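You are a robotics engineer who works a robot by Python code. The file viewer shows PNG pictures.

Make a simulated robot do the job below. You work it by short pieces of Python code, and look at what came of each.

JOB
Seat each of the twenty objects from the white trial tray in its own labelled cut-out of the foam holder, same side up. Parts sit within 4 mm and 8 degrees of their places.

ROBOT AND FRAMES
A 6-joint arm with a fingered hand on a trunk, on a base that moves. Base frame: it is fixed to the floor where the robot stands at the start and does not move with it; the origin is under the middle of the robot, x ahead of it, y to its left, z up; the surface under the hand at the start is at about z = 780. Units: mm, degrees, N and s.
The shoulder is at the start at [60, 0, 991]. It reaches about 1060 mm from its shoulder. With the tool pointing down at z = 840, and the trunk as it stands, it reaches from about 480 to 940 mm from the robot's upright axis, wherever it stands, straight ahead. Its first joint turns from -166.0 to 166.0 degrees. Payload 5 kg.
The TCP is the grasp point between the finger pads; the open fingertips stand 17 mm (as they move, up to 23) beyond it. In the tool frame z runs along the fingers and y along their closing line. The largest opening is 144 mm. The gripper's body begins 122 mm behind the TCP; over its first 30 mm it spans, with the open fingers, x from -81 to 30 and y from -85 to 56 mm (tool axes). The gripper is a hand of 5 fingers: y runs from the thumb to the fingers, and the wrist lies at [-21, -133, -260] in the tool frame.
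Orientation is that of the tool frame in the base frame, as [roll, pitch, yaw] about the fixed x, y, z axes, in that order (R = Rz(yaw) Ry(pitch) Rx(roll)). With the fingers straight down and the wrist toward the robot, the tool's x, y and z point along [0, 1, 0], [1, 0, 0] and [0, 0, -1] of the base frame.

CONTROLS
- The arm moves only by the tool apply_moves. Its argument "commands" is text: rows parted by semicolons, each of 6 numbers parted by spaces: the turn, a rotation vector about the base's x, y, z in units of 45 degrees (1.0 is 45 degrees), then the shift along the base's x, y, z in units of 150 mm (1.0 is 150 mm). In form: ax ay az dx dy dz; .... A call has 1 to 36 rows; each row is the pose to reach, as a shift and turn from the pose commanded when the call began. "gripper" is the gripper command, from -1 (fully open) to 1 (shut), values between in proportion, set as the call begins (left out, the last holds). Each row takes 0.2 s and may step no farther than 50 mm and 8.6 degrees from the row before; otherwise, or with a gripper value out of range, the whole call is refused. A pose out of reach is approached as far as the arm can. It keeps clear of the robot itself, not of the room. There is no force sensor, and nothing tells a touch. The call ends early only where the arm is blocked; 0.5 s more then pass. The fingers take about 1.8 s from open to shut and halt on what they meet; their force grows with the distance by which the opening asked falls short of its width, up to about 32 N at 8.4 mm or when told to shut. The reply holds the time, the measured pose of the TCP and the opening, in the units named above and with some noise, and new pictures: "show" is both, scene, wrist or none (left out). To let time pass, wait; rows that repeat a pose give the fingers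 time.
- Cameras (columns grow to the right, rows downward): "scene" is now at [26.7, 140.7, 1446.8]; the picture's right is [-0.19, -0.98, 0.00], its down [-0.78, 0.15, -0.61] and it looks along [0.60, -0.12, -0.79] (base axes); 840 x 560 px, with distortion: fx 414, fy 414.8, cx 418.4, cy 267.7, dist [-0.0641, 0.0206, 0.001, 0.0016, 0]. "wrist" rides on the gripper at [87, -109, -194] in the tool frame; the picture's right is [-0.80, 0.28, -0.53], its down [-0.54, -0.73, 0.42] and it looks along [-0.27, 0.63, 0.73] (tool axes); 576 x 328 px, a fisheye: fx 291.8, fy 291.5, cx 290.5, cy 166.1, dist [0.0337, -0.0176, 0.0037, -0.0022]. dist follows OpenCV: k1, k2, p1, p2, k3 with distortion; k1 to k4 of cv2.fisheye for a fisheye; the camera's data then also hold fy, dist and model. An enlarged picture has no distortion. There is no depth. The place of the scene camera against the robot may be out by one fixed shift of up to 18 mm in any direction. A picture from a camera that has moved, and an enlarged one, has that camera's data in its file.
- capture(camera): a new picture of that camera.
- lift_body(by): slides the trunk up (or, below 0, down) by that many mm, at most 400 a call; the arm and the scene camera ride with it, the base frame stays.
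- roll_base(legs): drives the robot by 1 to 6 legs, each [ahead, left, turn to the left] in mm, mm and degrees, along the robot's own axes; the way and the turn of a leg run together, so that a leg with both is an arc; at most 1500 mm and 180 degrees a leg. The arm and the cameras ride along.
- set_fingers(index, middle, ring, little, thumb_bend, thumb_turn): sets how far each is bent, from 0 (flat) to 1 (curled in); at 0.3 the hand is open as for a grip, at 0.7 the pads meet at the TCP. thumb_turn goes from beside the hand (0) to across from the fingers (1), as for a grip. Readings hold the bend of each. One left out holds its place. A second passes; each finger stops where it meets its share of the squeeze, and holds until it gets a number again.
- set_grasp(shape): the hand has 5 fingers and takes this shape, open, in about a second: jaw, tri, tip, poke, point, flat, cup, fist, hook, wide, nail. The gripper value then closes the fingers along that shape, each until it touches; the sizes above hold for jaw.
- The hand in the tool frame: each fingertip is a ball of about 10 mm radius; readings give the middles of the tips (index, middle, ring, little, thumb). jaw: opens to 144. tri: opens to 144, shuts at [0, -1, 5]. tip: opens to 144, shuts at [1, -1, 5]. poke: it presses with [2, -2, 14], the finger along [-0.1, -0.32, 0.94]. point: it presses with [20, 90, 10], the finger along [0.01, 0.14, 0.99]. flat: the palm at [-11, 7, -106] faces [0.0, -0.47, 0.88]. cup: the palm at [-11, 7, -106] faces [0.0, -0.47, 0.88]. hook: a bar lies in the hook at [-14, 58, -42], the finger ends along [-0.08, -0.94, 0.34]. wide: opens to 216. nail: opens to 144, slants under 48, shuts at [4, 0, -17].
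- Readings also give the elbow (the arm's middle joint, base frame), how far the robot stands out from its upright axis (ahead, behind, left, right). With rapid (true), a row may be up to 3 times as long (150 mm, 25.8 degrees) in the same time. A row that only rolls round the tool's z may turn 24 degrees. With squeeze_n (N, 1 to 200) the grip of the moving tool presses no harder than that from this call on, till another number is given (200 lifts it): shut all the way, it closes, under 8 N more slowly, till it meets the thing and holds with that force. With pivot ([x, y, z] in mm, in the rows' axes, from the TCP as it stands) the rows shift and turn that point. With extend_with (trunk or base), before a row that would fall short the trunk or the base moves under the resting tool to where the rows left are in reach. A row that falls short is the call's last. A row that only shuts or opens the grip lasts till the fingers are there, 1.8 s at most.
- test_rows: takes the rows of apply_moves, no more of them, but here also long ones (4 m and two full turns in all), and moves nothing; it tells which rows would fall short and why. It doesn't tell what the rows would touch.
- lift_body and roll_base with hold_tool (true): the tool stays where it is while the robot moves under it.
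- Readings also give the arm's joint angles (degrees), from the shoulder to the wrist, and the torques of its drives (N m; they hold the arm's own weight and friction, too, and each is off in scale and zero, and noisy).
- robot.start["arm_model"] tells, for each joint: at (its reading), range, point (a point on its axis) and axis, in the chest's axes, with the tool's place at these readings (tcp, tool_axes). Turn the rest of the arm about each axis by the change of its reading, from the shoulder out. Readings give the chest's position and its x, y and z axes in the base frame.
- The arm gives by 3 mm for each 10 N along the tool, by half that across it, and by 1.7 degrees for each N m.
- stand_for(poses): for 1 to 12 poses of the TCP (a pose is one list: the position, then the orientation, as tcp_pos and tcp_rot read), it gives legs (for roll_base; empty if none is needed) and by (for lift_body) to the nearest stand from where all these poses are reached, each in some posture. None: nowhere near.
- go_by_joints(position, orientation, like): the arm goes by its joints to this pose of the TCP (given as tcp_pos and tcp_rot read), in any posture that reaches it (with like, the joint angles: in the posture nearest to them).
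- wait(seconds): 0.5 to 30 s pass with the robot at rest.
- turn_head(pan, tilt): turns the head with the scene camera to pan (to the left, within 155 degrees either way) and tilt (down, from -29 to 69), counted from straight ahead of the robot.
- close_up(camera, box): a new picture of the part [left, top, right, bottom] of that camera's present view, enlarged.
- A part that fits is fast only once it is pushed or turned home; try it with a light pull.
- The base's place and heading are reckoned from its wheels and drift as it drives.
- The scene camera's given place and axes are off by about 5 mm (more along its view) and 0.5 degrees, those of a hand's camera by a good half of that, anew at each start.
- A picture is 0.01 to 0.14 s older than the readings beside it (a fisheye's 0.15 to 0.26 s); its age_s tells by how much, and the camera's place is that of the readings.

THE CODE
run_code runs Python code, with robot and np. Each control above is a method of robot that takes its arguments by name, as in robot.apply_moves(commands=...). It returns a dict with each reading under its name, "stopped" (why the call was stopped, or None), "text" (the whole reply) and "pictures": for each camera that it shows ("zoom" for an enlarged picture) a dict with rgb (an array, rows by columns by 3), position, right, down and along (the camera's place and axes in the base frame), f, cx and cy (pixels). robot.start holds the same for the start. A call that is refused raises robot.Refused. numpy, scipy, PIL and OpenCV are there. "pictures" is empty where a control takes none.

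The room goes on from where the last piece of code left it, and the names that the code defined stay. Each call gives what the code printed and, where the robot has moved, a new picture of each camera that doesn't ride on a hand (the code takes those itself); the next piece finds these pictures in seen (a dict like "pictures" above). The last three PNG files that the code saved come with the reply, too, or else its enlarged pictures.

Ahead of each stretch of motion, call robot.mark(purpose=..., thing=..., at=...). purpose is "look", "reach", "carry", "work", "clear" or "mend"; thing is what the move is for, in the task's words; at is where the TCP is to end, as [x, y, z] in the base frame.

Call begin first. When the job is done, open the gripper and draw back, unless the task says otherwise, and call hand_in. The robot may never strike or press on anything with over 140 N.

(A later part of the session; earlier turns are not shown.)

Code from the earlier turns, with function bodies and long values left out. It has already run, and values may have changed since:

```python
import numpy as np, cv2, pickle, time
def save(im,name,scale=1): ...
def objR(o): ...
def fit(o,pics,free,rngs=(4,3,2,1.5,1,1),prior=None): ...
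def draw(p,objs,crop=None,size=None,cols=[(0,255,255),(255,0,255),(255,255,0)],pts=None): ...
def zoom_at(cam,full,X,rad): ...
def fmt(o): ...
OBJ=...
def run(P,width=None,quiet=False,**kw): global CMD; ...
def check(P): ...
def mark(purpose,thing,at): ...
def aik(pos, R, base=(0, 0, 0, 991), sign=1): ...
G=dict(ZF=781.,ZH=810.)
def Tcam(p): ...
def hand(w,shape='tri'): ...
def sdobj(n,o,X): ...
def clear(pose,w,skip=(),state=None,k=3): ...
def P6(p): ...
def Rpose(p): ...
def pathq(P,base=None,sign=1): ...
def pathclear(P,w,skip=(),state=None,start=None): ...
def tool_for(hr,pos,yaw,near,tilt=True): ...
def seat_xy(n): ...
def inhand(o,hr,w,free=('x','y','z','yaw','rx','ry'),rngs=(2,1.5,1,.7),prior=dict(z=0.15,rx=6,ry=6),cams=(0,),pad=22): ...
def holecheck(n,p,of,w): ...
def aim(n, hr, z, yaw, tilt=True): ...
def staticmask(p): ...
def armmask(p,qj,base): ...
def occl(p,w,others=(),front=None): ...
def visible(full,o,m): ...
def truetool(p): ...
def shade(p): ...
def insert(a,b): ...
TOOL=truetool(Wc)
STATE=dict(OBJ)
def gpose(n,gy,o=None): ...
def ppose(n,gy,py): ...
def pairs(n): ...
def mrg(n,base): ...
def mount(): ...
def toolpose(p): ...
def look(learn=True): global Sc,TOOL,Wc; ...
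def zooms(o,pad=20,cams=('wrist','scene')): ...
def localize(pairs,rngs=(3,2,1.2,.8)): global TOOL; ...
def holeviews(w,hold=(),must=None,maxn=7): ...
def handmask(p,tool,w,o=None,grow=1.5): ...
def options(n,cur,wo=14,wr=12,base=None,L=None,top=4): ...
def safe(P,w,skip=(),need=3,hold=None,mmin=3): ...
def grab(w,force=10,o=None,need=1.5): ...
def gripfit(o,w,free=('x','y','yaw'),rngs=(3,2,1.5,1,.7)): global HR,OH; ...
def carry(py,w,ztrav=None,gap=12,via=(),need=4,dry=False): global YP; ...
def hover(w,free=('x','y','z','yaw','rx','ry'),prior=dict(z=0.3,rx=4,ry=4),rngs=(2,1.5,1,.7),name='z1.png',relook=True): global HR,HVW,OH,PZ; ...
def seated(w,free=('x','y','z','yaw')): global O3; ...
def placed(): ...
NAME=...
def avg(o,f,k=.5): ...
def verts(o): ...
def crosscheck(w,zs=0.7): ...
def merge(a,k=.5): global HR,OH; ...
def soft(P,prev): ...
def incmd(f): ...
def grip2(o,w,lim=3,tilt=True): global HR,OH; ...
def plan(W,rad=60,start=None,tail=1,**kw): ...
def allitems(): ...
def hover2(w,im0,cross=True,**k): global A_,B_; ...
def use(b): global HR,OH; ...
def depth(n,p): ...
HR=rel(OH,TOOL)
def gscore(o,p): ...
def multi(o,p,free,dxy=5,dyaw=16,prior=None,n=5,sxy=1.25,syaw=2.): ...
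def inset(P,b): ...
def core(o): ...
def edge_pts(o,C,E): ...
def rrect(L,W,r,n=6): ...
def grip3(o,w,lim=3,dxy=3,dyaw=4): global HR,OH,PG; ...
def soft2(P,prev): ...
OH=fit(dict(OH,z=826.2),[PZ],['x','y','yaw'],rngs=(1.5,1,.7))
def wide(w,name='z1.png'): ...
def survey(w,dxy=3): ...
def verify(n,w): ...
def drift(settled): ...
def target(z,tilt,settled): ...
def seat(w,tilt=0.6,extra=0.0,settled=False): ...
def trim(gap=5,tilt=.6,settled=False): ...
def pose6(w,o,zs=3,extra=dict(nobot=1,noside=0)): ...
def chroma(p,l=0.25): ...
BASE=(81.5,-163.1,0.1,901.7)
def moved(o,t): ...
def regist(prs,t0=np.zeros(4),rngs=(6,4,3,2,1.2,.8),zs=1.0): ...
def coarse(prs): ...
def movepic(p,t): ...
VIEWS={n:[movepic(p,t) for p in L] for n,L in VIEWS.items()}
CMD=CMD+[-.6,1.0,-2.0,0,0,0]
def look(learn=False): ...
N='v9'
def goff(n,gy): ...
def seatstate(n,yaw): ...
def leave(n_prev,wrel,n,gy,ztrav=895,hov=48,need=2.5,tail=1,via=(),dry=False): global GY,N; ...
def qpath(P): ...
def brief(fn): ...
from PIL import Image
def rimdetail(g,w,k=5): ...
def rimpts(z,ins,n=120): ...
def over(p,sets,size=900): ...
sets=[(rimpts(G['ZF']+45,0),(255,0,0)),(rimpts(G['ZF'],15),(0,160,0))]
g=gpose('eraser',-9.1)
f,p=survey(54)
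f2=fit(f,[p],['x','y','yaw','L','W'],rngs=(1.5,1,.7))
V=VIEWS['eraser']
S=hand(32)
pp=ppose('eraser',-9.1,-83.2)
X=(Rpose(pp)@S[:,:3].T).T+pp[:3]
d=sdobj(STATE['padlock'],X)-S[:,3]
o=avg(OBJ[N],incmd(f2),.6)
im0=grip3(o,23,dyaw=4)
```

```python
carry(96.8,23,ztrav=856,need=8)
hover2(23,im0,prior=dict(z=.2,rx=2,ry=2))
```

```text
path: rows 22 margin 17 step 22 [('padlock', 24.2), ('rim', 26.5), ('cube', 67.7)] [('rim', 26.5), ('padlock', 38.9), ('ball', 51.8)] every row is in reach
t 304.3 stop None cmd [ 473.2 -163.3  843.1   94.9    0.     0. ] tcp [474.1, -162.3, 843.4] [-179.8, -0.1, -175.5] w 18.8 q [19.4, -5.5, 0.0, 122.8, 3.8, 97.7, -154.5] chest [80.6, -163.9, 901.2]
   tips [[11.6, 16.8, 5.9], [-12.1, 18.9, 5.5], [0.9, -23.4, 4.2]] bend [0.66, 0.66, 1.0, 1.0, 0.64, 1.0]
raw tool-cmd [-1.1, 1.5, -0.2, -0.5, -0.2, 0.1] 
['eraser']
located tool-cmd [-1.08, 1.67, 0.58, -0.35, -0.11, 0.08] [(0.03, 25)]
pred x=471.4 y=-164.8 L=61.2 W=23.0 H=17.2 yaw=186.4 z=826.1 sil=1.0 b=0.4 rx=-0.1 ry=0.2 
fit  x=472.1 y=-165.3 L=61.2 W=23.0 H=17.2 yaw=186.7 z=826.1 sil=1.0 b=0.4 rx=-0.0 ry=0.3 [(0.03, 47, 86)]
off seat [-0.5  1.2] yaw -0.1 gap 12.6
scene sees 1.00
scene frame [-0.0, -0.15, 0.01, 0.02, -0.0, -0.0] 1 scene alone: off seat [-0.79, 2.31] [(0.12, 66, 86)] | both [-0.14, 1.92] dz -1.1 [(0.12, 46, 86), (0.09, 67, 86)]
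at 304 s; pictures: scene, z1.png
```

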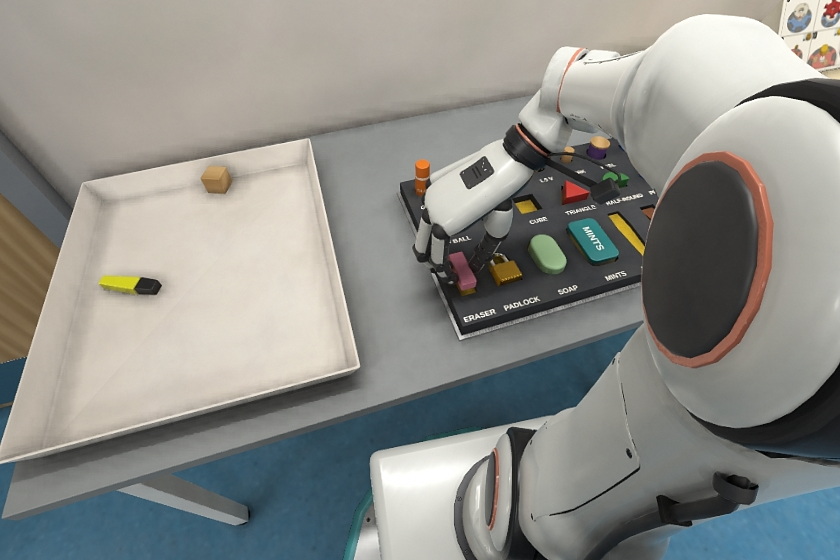

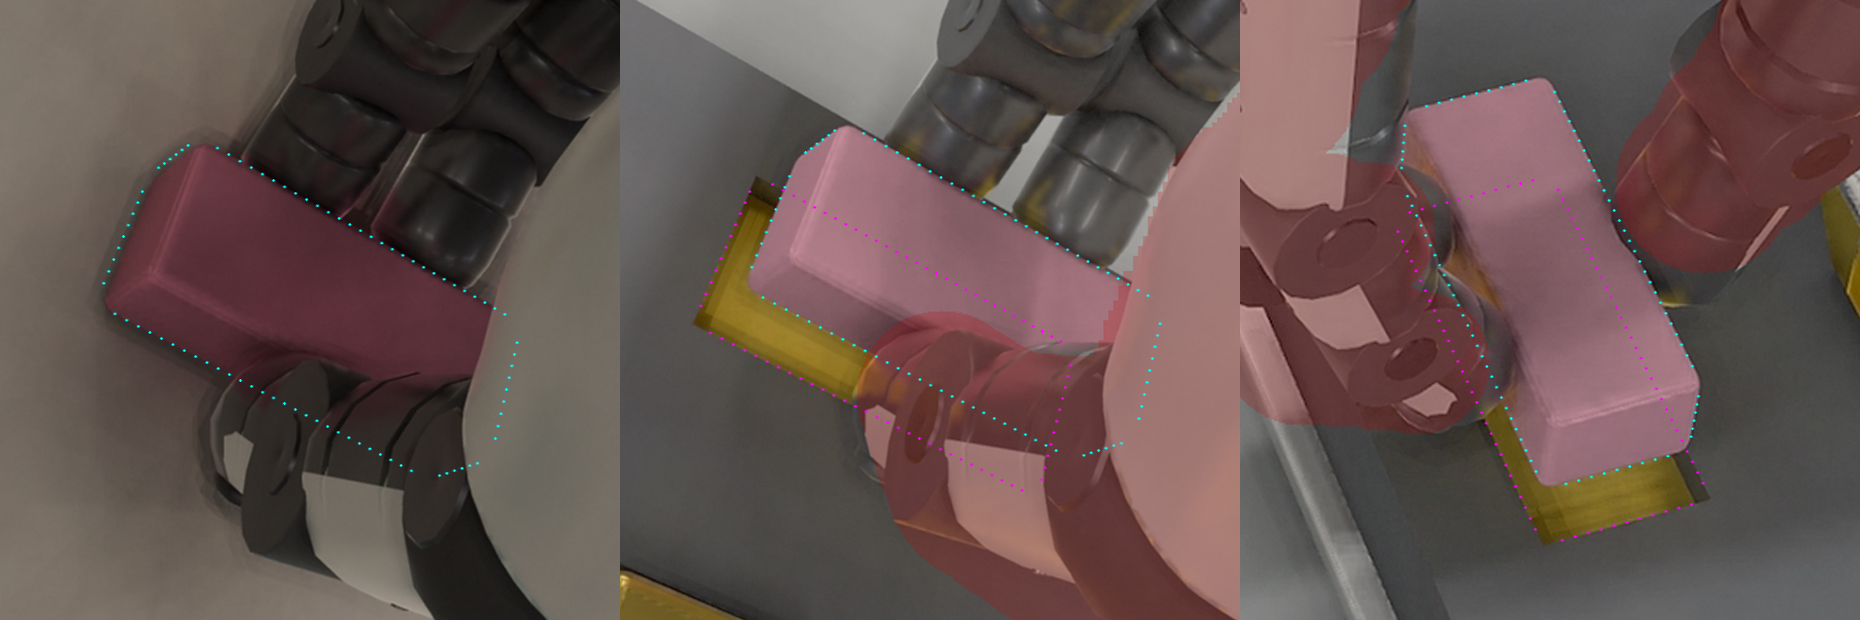

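```python
use(dict(B_,x=(OH['x']+B_['x'])/2))
seat(23,extra=1.0); ok,im=seated(23); print(ok); wide(23)
```

```text
shift [ 0.1 -1.9 -7.2 -0.  -0.1 -0.1] to fall 4.5 [('padlock', 11.3), ('ball', 73.2), ('soap', 78.7)]
t 305.4 stop None cmd [ 473.3 -165.1  829.7   94.9   -0.1   -0.1] tcp [472.8, -164.5, 831.3] [-179.7, 0.0, -175.5] w 18.8 q [19.6, -4.8, 0.0, 123.8, 4.7, 95.8, -154.8] chest [80.5, -163.9, 901.4]
   tips [[11.6, 16.8, 5.9], [-12.1, 18.9, 5.5], [0.9, -23.4, 4.2]] bend [0.66, 0.66, 1.0, 1.0, 0.64, 1.0]
raw tool-cmd [-1.2, 2.0, 1.3, -0.5, -0.1, 0.2] 
located tool-cmd [-0.39, 0.8, 0.56, -0.38, -0.09, 0.12] [(0.03, 11)]
pred x=473.0 y=-167.3 L=61.2 W=23.0 H=17.2 yaw=186.6 z=811.5 sil=1.0 b=0.4 rx=-0.0 ry=0.2 nobot=1.0 noside=1.0 
fit  x=473.0 y=-167.3 L=61.2 W=23.0 H=17.2 yaw=186.5 z=811.5 sil=1.0 b=0.4 rx=-0.0 ry=0.2 nobot=1.0 noside=1.0 [(0.05, 25, 37)]
below foam top 1.9 of 6.75 off seat [ 0.4 -0.9]
True
at 305 s; pictures: scene, z1.png
```

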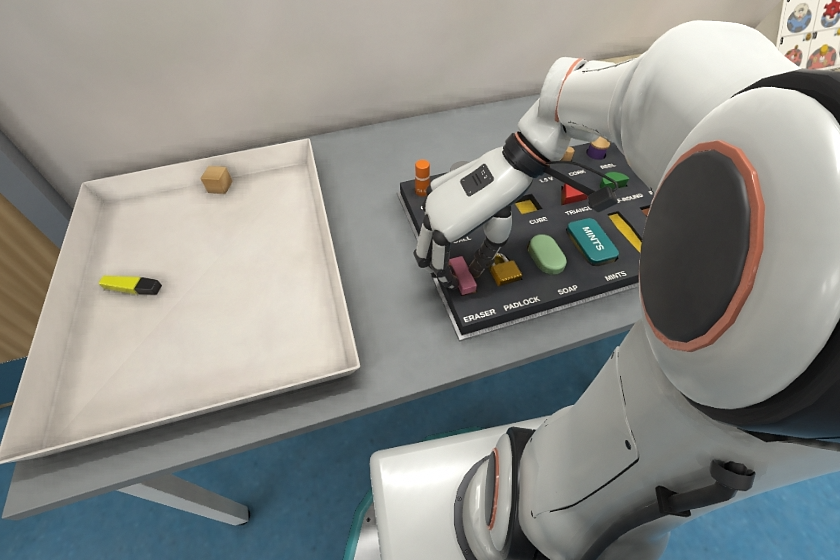

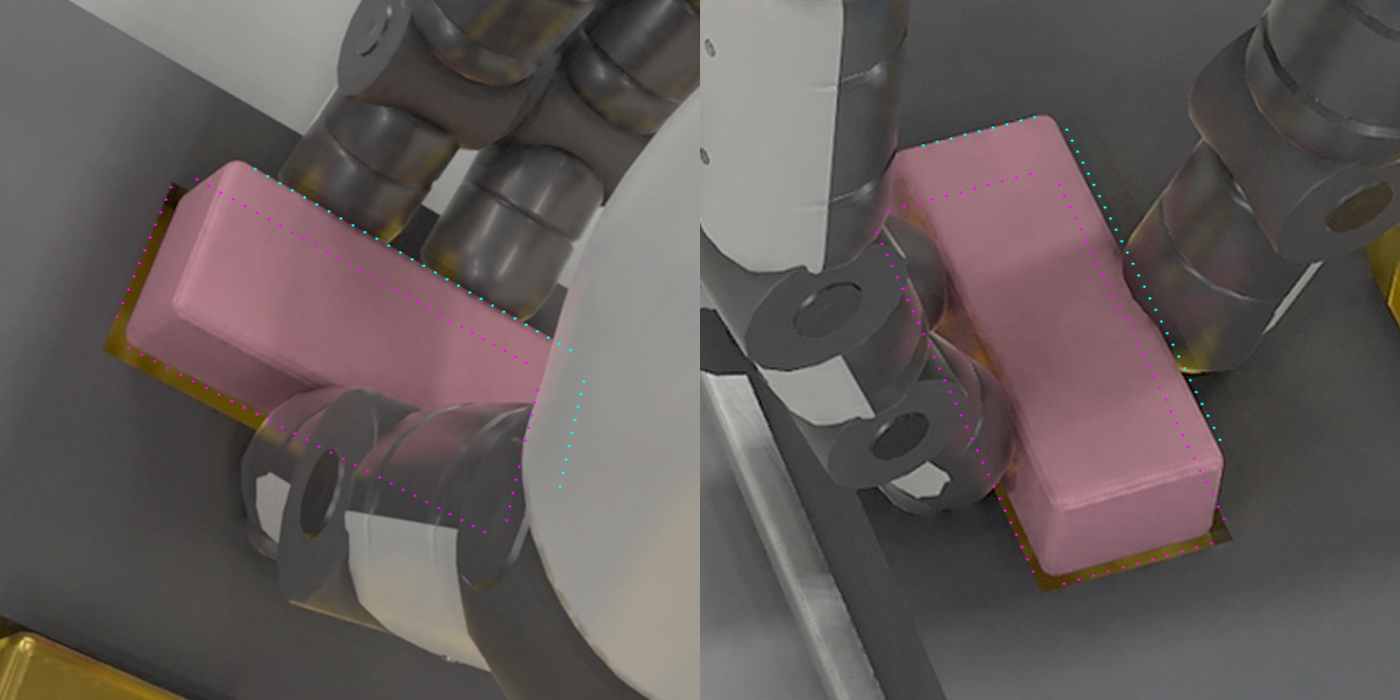

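```python
placed()
leave('eraser',35,'cube',73.0)
f,p=survey(35)
f2=fit(f,[p],['x','y','yaw','L','W','H'],rngs=(1.5,1,.7)); print(fmt(f2))
save(np.hstack([draw(shade(p),f,1.4,620),draw(shade(p),f2,1.4,620),verify('eraser',35)]),'z1.png')
```

```text
travel z 895
path: rows 17 margin 16 step 13 [('eraser', 5.4), ('padlock', 12.9), ('wall', 27.1)] [] every row is in reach
t 311.5 stop None cmd [811.  258.6 870.9  73.    0.    0. ] tcp [812.1, 257.2, 869.8] [-179.8, -0.3, 162.9] w 33.6 q [-23.9, 52.2, 0.0, 36.9, 6.7, 80.0, -77.6] chest [81.2, -162.7, 901.0]
   tips [[12.4, 27.2, 5.4], [-12.4, 27.4, 5.9], [-0.4, -29.3, 4.1]] bend [0.6, 0.6, 0.95, 0.96, 0.6, 1.0]
raw tool-cmd [1.6, -0.5, 0.3, -0.1, -0.2, 0.2] 
map  x=813.8 y=257.7 L=39.1 W=38.5 H=40.7 yaw=-17.7 z=784.4 sil=1.0 b=1.5 
seen x=815.6 y=256.4 L=39.1 W=38.5 H=40.7 yaw=-17.4 z=784.4 sil=1.0 b=1.5 [(0.15, 69, 94)]
x=816.1 y=256.3 L=39.8 W=39.1 H=40.5 yaw=-17.3 z=784.4 sil=1.0 b=1.5 [(0.05, 73, 96)]
eraser visible 0.00
at 312 s; pictures: scene, z1.png
```

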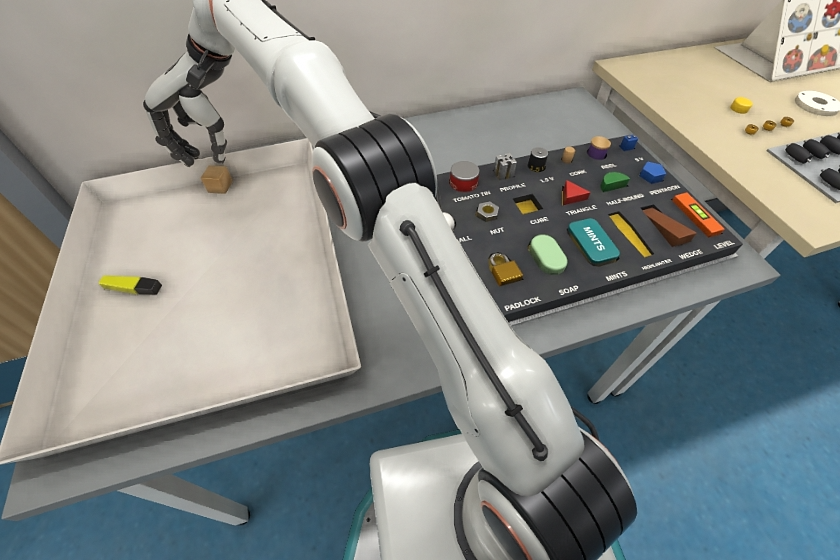

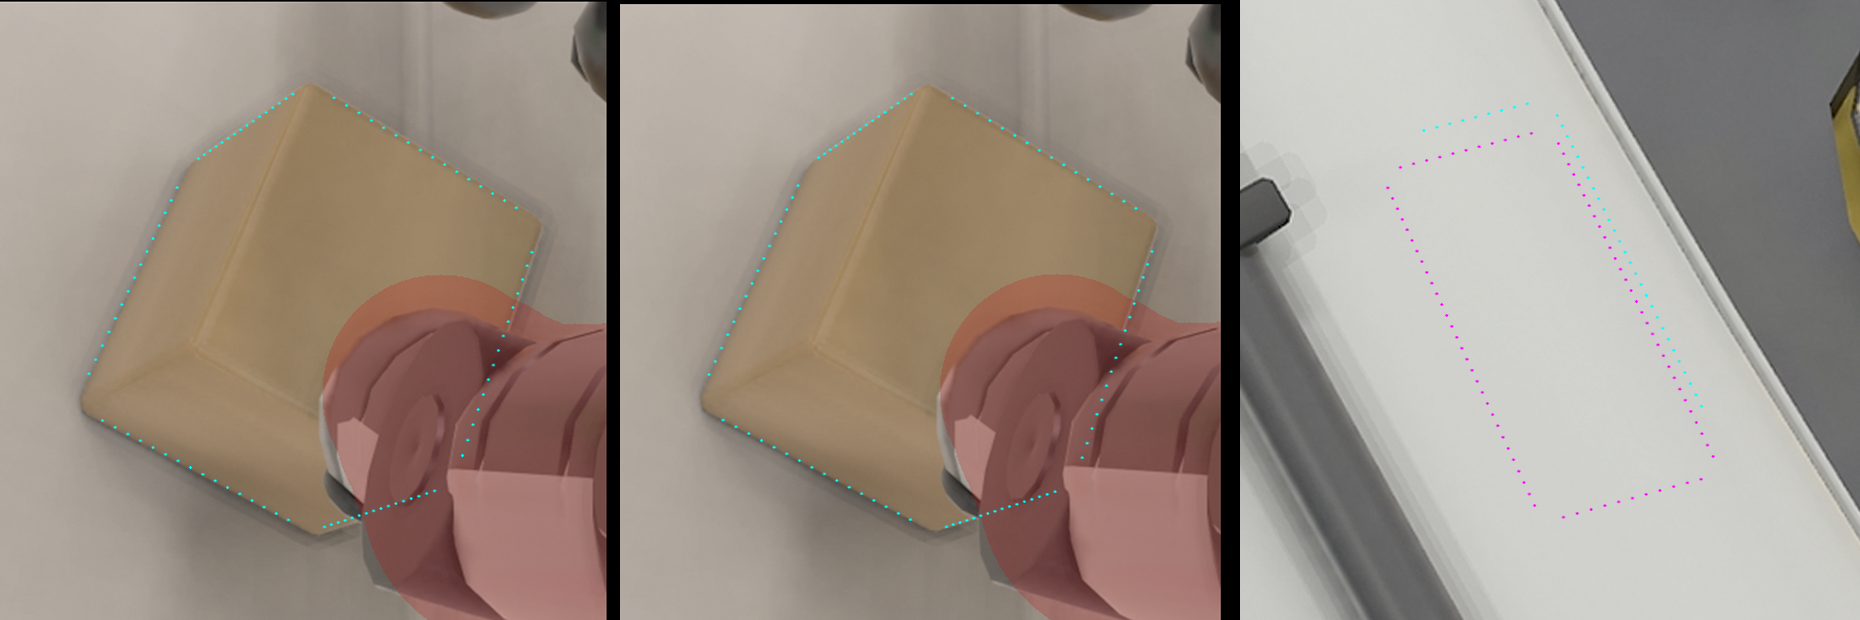

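```python
print(TOOL-CMD)
OBJ['cube'].update(L=39.8,W=39.8,H=39.9,b=1.5)
f3=fit(dict(f2,L=39.8,W=39.8,H=39.9),[p],['x','y','yaw'],rngs=(1.5,1,.7)); print(fmt(f3))
ps=zooms(OBJ['cube'],20,('scene',))[0]; ps['mask']=occl(ps,35,front=OBJ['cube'])
fs=fit(OBJ['cube'],[ps],['x','y','yaw'],rngs=(2,1.5,1,.7)); print('scene',fmt(fs))
zw=zoom_at('wrist',Wc,[840,330,815],100)
a=over(zw,sets,640)
save(np.hstack([a,draw(shade(ps),fs,1.5,640)]),'z1.png')
for off in (3,4,5):
    for gy in (72.6,74):
        v=objR(dict(yaw=-17.4))[:2,:2]@[-off,0]; g=P6([OBJ['cube']['x']+v[0],OBJ['cube']['y']+v[1],822.9,gy]); print(off,gy,clear(g,50,k=2))
```

```text
[ 0.7 -0.2  0.1 -0.  -0.1  0.1]
x=816.2 y=256.4 L=39.8 W=39.8 H=39.9 yaw=-16.8 z=784.4 sil=1.0 b=1.5 [(0.18, 74, 96)]
scene x=814.1 y=256.7 L=39.8 W=39.8 H=39.9 yaw=-17.2 z=784.4 sil=1.0 b=1.5 [(0.16, 82, 96)]
3 72.6 [('rim', 1.2), ('cube', 4.5)]
3 74 [('rim', 2.1), ('cube', 4.2)]
4 72.6 [('rim', 2.0), ('cube', 4.5)]
4 74 [('rim', 3.0), ('cube', 4.2)]
5 72.6 [('rim', 2.8), ('cube', 4.5)]
5 74 [('rim', 3.8), ('cube', 4.2)]
at 312 s; pictures: z1.png
```

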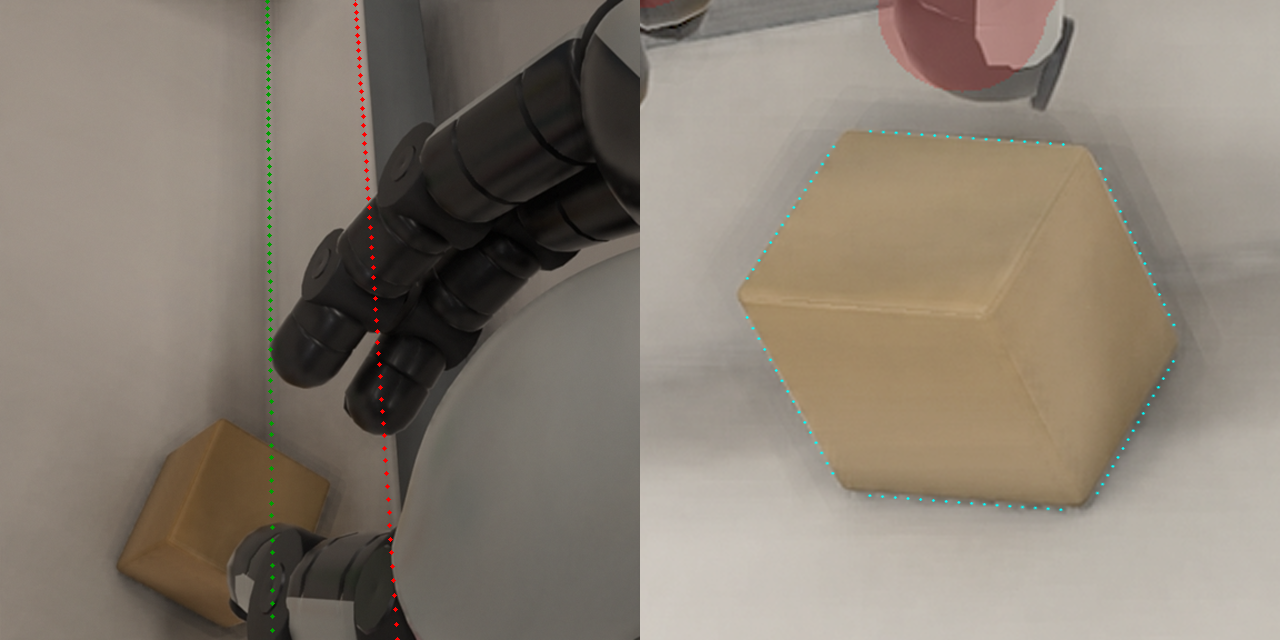

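```python
OBJ['cube'].update(L=39.5,W=39.5,H=39.8); GY=73.5
o=dict(OBJ['cube'],x=813.4,y=257.2,yaw=-17.2)
print(gpose(N,GY,o))
grab(50,10,o)
im0=grip3(dict(o,x=815.,y=256.6),39.5,dyaw=4)
for py in (7,-83,97):
    pp=ppose(N,GY,py); print(py,np.round(pp,1),clear(pp,50,[N]))
    try: carry(py,39.5,ztrav=872,need=1,dry=True)
    except Exception as e: print('   X',repr(e)[:300])
```

```text
[810.5 258.1 822.9  73.5   0.    0. ]
path: rows 4 margin 18 step 4 [('rim', 2.2), ('wall', 27.2)] [] every row is in reach
own clearance [('rim', 2.2), ('cube', 4.6), ('wall', 27.6)]
t 313.9 stop None cmd [810.5 258.1 822.9  73.5   0.    0. ] tcp [810.7, 257.3, 821.4] [-179.8, -0.2, 163.4] w 35.2 q [-23.9, 51.6, 0.0, 44.7, 11.1, 72.7, -79.4] chest [81.3, -162.7, 901.0]
   tips [[11.9, 26.5, 5.7], [-12.2, 28.0, 5.0], [-0.1, -29.0, 3.9]] bend [0.6, 0.6, 0.98, 0.99, 0.6, 1.0]
raw tool-cmd [-0.2, 1.1, -1.1, -0.2, -0.1, 0.2] 
in grip x=816.5 y=255.5 L=39.5 W=39.5 H=39.8 yaw=-15.1 z=784.4 sil=1.0 b=1.5 [(0.14, 52, 96)] tool frame [-6.7 -1.  38.1] yaw in tool -88.5
7 [ 614.6 -326.1  836.     7.     0.     0. ] [('profile', 6.1), ('soap', 37.5), ('dbat', 37.8)]
path: rows 24 margin 19 step 16 [('rim', 4.7), ('glue', 16.2), ('profile', 23.0)] [('glue', -5.6), ('rim', 2.1), ('tomato', 32.6)] every row is in reach
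   X AssertionError('path check')
-83 [ 617.9 -328.7  836.   -83.     0.     0. ] [('triangle', 8.6), ('nut', 16.5), ('dbat', 49.3)]
path: rows 31 margin 19 step 14 [('rim', 4.7), ('glue', 17.6), ('wall', 27.6)] [('glue', -5.7), ('rim', 2.1), ('tomato', 32.6)] every row is in reach
   X AssertionError('path check')
97 [ 612.  -329.3  836.    97.     0.     0. ] [('nut', 11.2), ('triangle', 19.8), ('profile', 34.1)]
path: rows 24 margin 3 step 12 [('rim', 4.7), ('glue', 16.2), ('wall', 27.6)] [('glue', -5.7), ('rim', 2.1), ('tomato', 32.6)] every row is in reach
   X AssertionError('path check')
at 314 s; pictures: scene, z1.png
```

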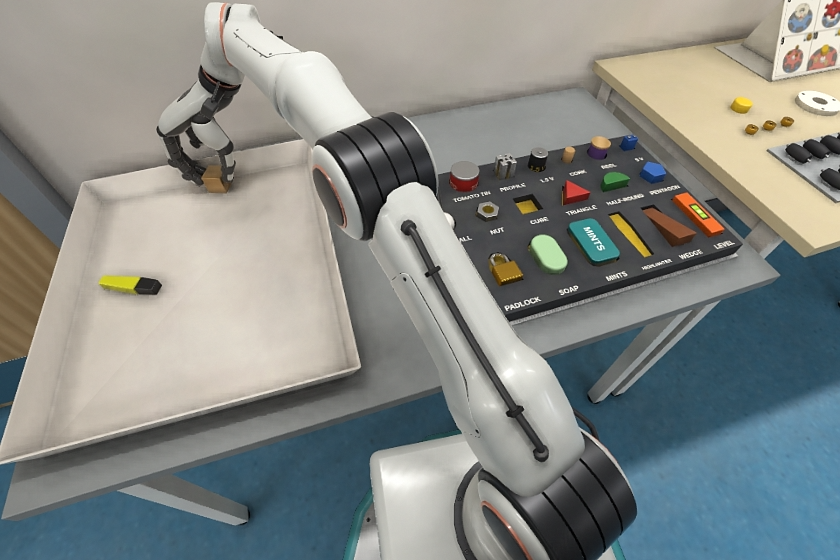

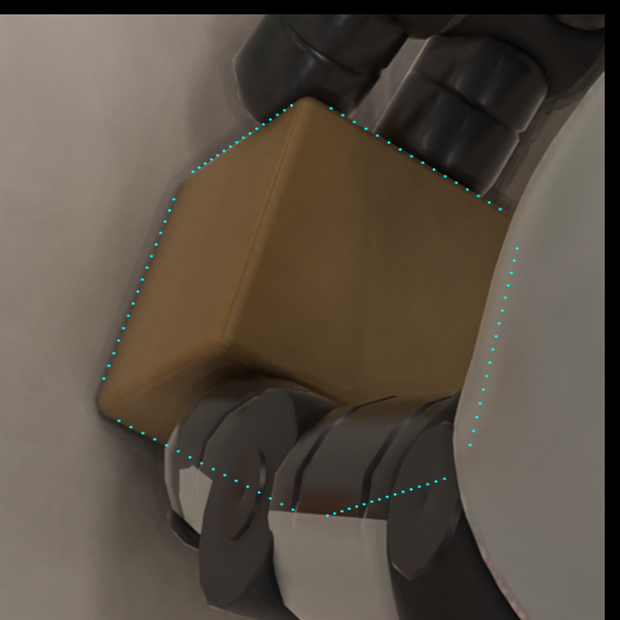

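```python
t=tool_for(HR,[*seat_xy(N),G['ZH']-15],6.75,7); print(t,clear(t,50,[N]))
carry(7,39.5,ztrav=894,need=1.5,dry=True)
```

```text
[ 608.2 -328.5  836.6   95.2   -0.2    0.1] [('nut', 10.7), ('triangle', 19.0), ('profile', 36.1)]
path: rows 25 margin 10 step 15 [('rim', 4.7), ('profile', 23.0), ('wall', 27.6)] [('rim', 2.1), ('glue', 16.4), ('triangle', 42.7)] every row is in reach
at 314 s; pictures: scene
```

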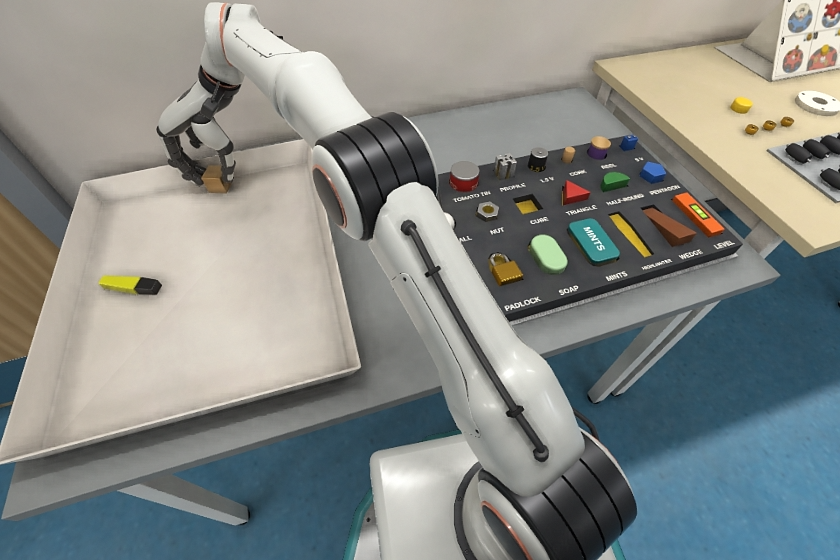

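```python
t=tool_for(HR,[*seat_xy(N),G['ZH']-15],-83.25,7); c=clear(t,50,[N]); print(t,c); assert c[0][1]>4
carry(7,39.5,ztrav=893,need=1.5)
hover2(39.5,im0,prior=dict(z=.2,rx=2,ry=2))
```

```text
[ 615.5 -322.3  836.6    5.2    0.1    0.2] [('profile', 5.5), ('soap', 37.5), ('dbat', 38.9)]
path: rows 25 margin 11 step 15 [('rim', 4.7), ('profile', 23.0), ('wall', 27.6)] [('rim', 2.1), ('glue', 15.4), ('triangle', 42.7)] every row is in reach
t 319.7 stop None cmd [ 615.4 -322.2  863.5    5.2    0.     0. ] tcp [615.2, -322.5, 863.3] [-179.9, 0.2, 95.1] w 35.2 q [28.8, -5.7, 0.0, 119.8, 20.8, 44.8, -66.4] chest [80.7, -163.9, 901.5]
   tips [[11.9, 26.5, 5.7], [-12.2, 28.0, 5.0], [-0.1, -29.0, 3.9]] bend [0.6, 0.6, 1.0, 1.0, 0.6, 1.0]
raw tool-cmd [1.3, 1.5, 0.8, -0.1, -0.1, 0.1] 
['cube']
located tool-cmd [0.44, -0.36, 0.63, -0.1, -0.13, 0.07] [(0.02, 29)]
pred x=615.3 y=-329.5 L=39.5 W=39.5 H=39.8 yaw=-83.3 z=826.1 sil=1.0 b=1.5 rx=-0.2 ry=-0.1 
fit  x=615.4 y=-330.0 L=39.5 W=39.5 H=39.8 yaw=-83.3 z=826.1 sil=1.0 b=1.5 rx=-0.3 ry=0.6 [(0.06, 51, 96)]
off seat [ 0.5 -0.9] yaw -0.0 gap 12.6
scene sees 0.75
scene frame [-0.03, -0.11, -0.01, 0.02, -0.0, -0.01] 1 scene alone: off seat [1.12, -0.08] [(0.06, 67, 96)] | both [2.21, -0.98] dz -1.2 [(0.6, 19, 96), (0.16, 66, 96)]
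at 320 s; pictures: scene, z1.png
```

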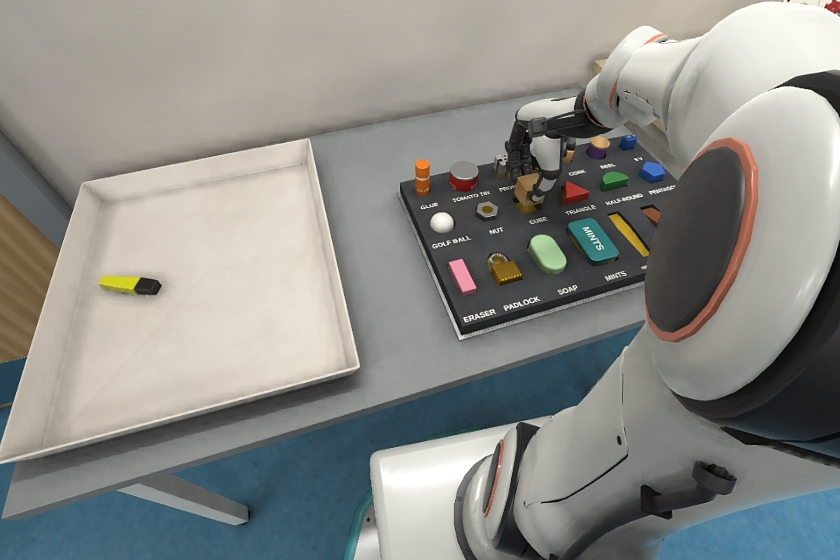

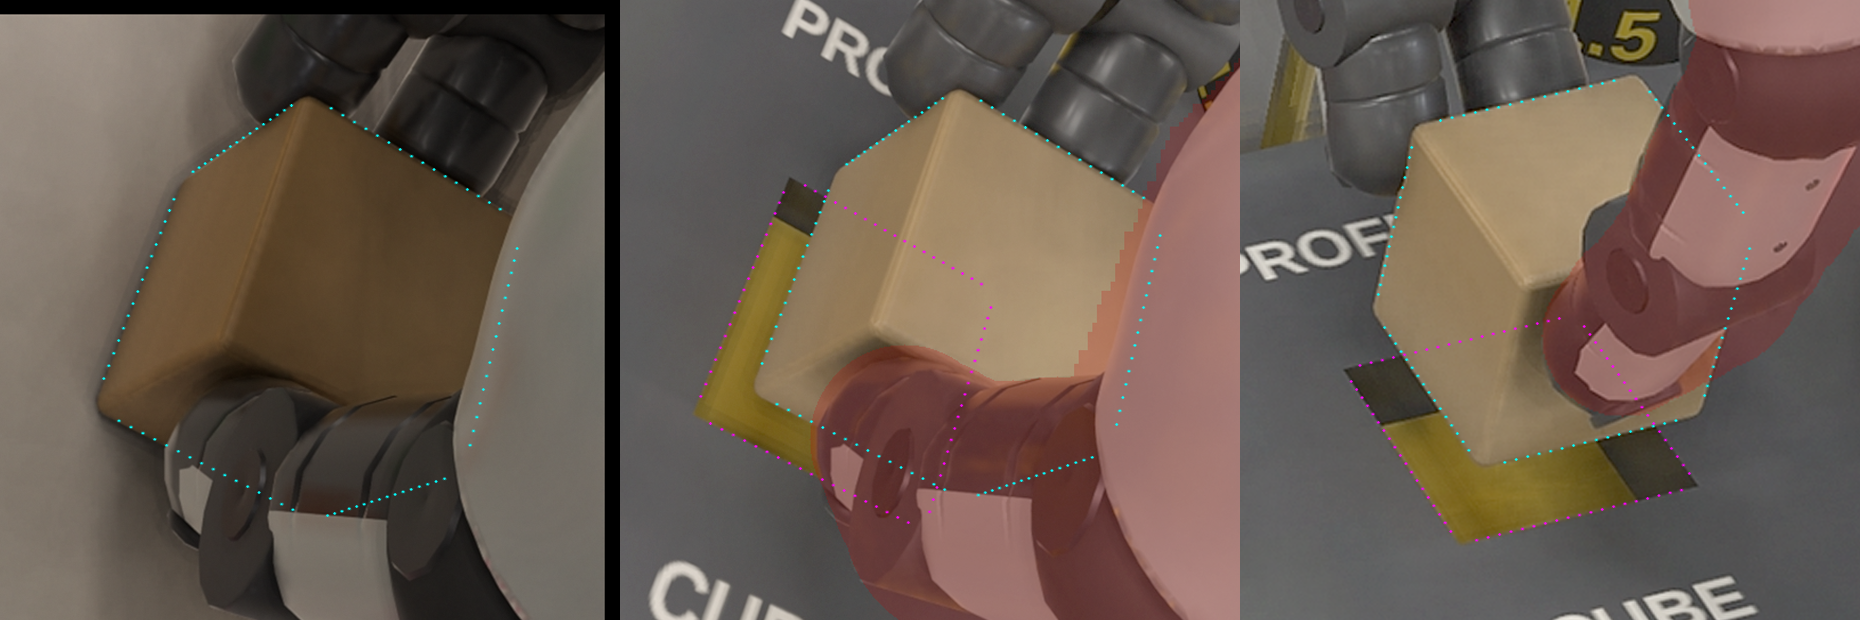

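```python
merge(A_)
seat(39.5); ok,im=seated(39.5); print(ok); wide(39.5)
save(verify('eraser',39.5),'z2.png')
```

```text
shift [-0.9 -0.6 -8.3  0.   0.1 -0.3] to fall 0.4 [('profile', 6.5), ('soap', 36.1), ('dbat', 38.9)]
t 321.4 stop None cmd [ 614.4 -322.9  835.6    5.2    0.1   -0.3] tcp [614.7, -322.2, 835.4] [179.6, -0.3, 95.2] w 33.5 q [29.3, -4.2, 0.0, 122.8, 26.7, 40.7, -70.9] chest [80.6, -163.9, 901.5]
   tips [[11.9, 26.5, 5.7], [-12.6, 26.7, 5.0], [-0.1, -29.0, 3.9]] bend [0.6, 0.6, 1.0, 1.0, 0.6, 1.0]
raw tool-cmd [-0.0, 1.0, 0.4, -0.1, 0.2, -0.2] 
pred x=614.7 y=-329.2 L=39.5 W=39.5 H=39.8 yaw=-83.2 z=797.7 sil=1.0 b=1.5 rx=0.1 ry=0.1 nobot=1.0 noside=1.0 
fit  x=613.9 y=-329.3 L=39.5 W=39.5 H=39.8 yaw=-84.3 z=797.7 sil=1.0 b=1.5 rx=0.1 ry=0.1 nobot=1.0 noside=1.0 [(0.01, 16, 32)]
below foam top 15.8 of 16.0 off seat [-1.  -0.2]
True
eraser visible 1.00
at 321 s; pictures: scene, z1.png, z2.png
```

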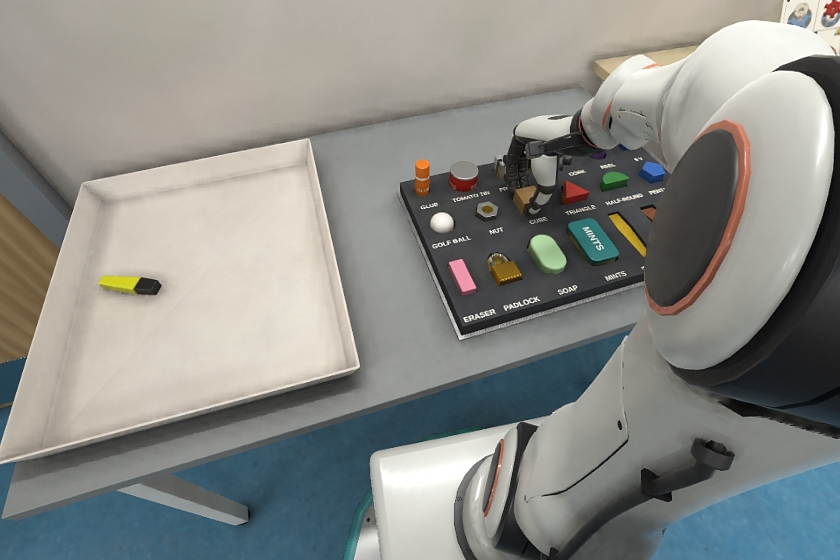

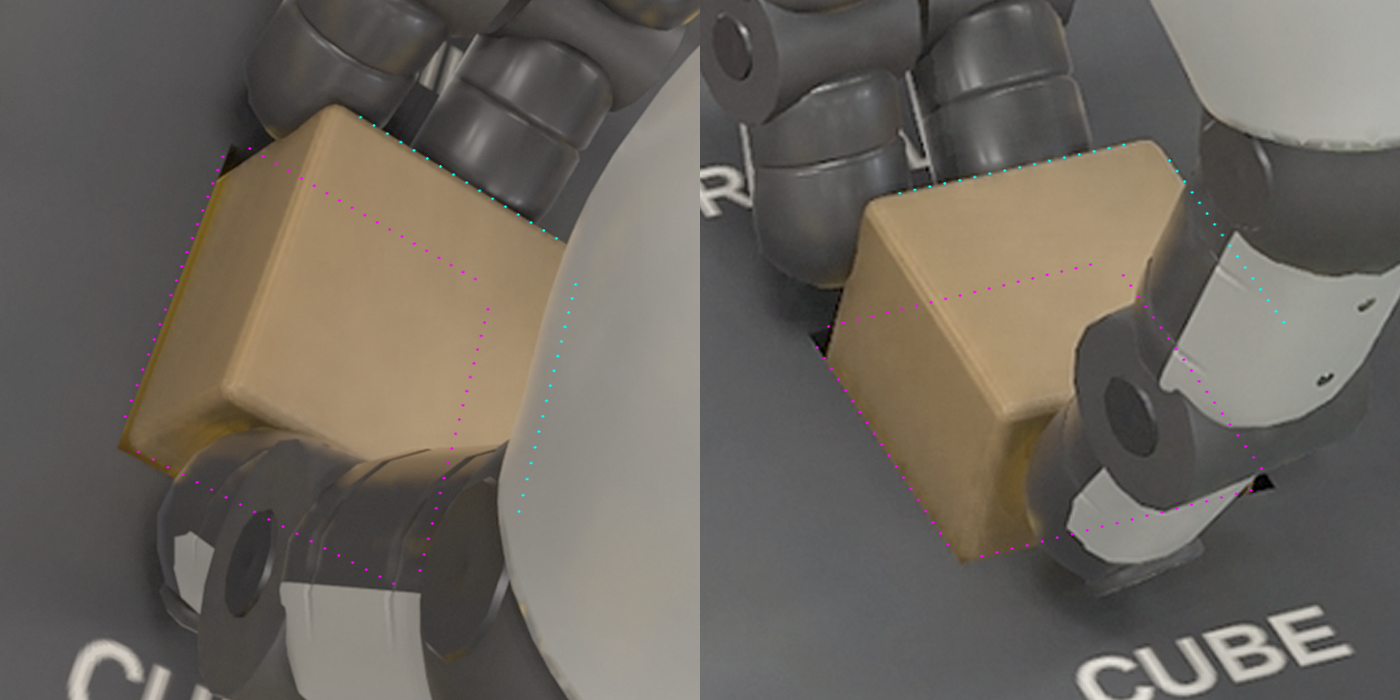

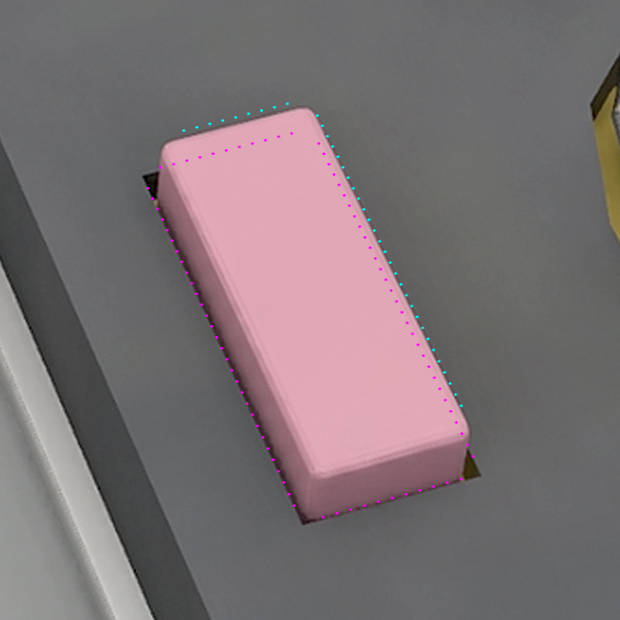

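```python
placed()
g=gpose('hl',72.5); print(g,clear(g,117,['hl']),clear(g,117))
up=CMD.copy(); up[2]=898; up[4:]=0
P1=np.vstack([CMD,plan([up],tail=0)]); print(len(P1)); safe(P1[1:],49,need=2.5)
hv=g.copy(); hv[2]+=48
for zt in (898,906,914,922):
    a=up.copy(); top=hv.copy(); top[2]=zt
    mid=up+(top-up)*.15; mid[2]=zt
    P2=plan([mid,top,hv],rad=[60,60],start=up)
    print(zt,len(P2),pathclear(P2,117,start=up),pathq(P2) if True else '')
```

```text
[582.3 384.2 802.2  72.5   0.    0. ] [('rim', 12.0), ('wall', 240.6)] [('hl', 6.5), ('rim', 12.0), ('wall', 240.6)]
5
path: rows 4 margin 24 step 3 [('cube', 4.0), ('profile', 8.6), ('soap', 38.1)] [] every row is in reach
898 20 [('glue', 4.2), ('rim', 30.3), ('profile', 33.0)] rows 20, min margin 24, largest joint step 7
906 20 [('glue', 12.0), ('rim', 30.3), ('profile', 33.5)] rows 20, min margin 25, largest joint step 7
914 20 [('glue', 19.9), ('rim', 30.3), ('profile', 33.8)] rows 20, min margin 26, largest joint step 7
922 20 [('glue', 27.6), ('rim', 30.3), ('profile', 34.2)] rows 20, min margin 27, largest joint step 7
at 321 s; pictures: scene
```

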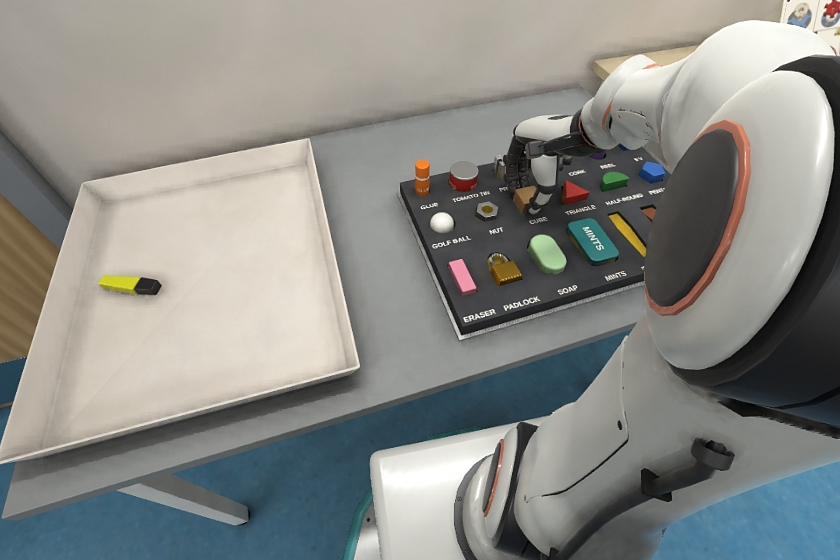

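```python
up=CMD.copy(); up[2]=912; up[4:]=0
P1=plan([up],tail=0); safe(P1,49,need=2.5)
top=hv.copy(); top[2]=918
P2=plan([top,hv],rad=[60],start=up); c=pathclear(P2,117,start=up); print(c); assert c[0][1]>15
t=check(np.vstack([P1,P2])); print(t); assert t.startswith('every')
mark('clear',NAME['cube'],up); run(np.vstack([CMD,P1]),width=49,quiet=True)
mark('reach',NAME['hl'],g); run(P2,width=117); N='hl'; GY=72.5
f,p=survey(117)
save(np.hstack([draw(shade(p),f,1.25,700)]),'z1.png')
Image.fromarray(Wc['rgb']).resize((1152,656),Image.LANCZOS).save('z2.png')
```

```text
path: rows 4 margin 24 step 4 [('cube', 4.0), ('profile', 9.0), ('soap', 38.4)] [] every row is in reach
[('glue', 19.5), ('rim', 30.3), ('hl', 35.9)]
every row is in reach
fingertips at the last pose, as now bent (base frame): [[579.0, 414.0, 844.0], [603.0, 406.0, 845.0], [614.0, 368.0, 943.0], [630.0, 362.0, 950.0], [574.0, 357.0, 846.0]]
t 329.0 stop None cmd [582.3 384.2 850.2  72.5   0.    0. ] tcp [582.6, 385.3, 849.5] [180.0, -0.1, 162.0] w 118.4 q [-44.5, 25.7, 0.0, 82.7, 13.2, 47.2, -54.9] chest [80.2, -163.3, 901.3]
   tips [[13.0, 68.8, 6.1], [-11.9, 69.3, 4.6], [-0.1, -69.3, 3.8]] bend [0.37, 0.37, 0.95, 0.96, 0.37, 0.99]
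raw tool-cmd [-0.1, 2.0, -0.9, -0.5, 0.1, 0.0] 
map  x=582.4 y=384.7 L=103.0 W=26.1 W0=17.2 W1=21.1 s=18.2 H=16.9 yaw=-107.5 z=784.4 sil=1.0 b=2.0 
seen x=583.3 y=383.0 L=103.0 W=26.1 W0=17.2 W1=21.1 s=18.2 H=16.9 yaw=-107.4 z=784.4 sil=1.0 b=2.0 [(0.06, 100, 106)]
at 329 s; pictures: scene, z1.png, z2.png
```

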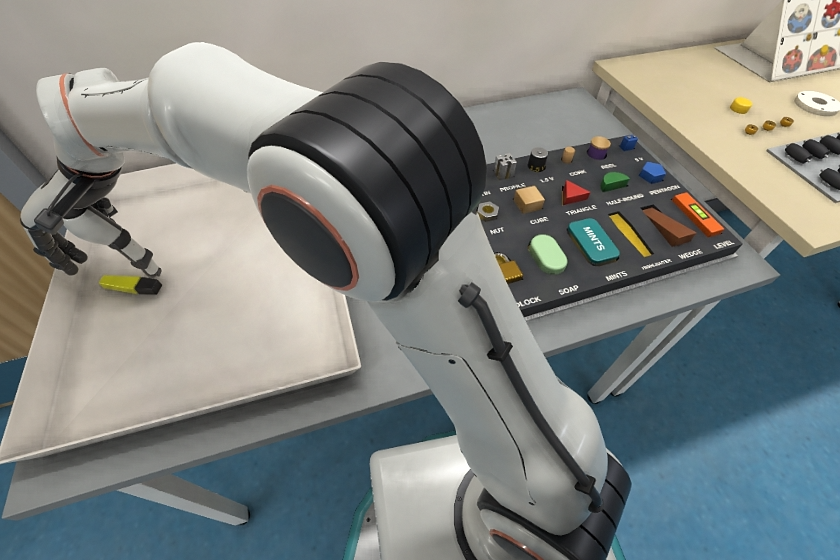

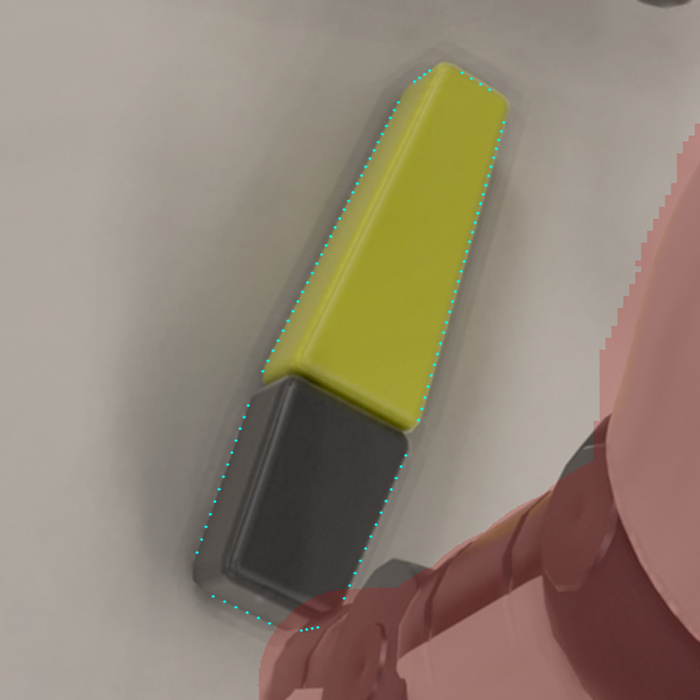

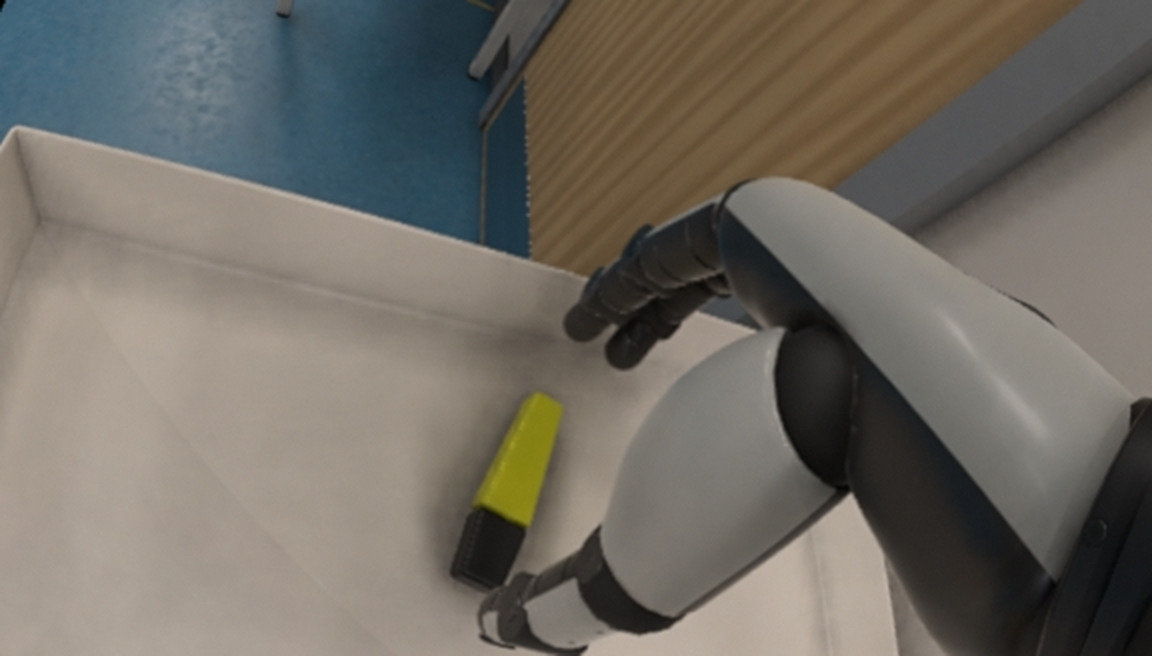

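```python
ps=zooms(OBJ['hl'],12,('scene',))[0]; ps['mask']=occl(ps,117,front=OBJ['hl'])
fs=fit(OBJ['hl'],[ps],['x','y','yaw'],rngs=(2,1.5,1,.7)); print('scene',fmt(fs)); print(TOOL-CMD)
im=draw(ps,dict(fs,sil=0),1.15,1000)
im=(255*(im/255.)**.6).astype(np.uint8)
save(im[250:750],'z1.png')
save(verify('cube',117),'z2.png')
```

```text
scene x=582.2 y=384.6 L=103.0 W=26.1 W0=17.2 W1=21.1 s=18.2 H=16.9 yaw=-107.6 z=784.4 sil=1.0 b=2.0 [(0.13, 106, 106)]
[-0.   0.8 -0.4 -0.4  0.1  0. ]
cube visible 1.00
at 329 s; pictures: z1.png, z2.png
```

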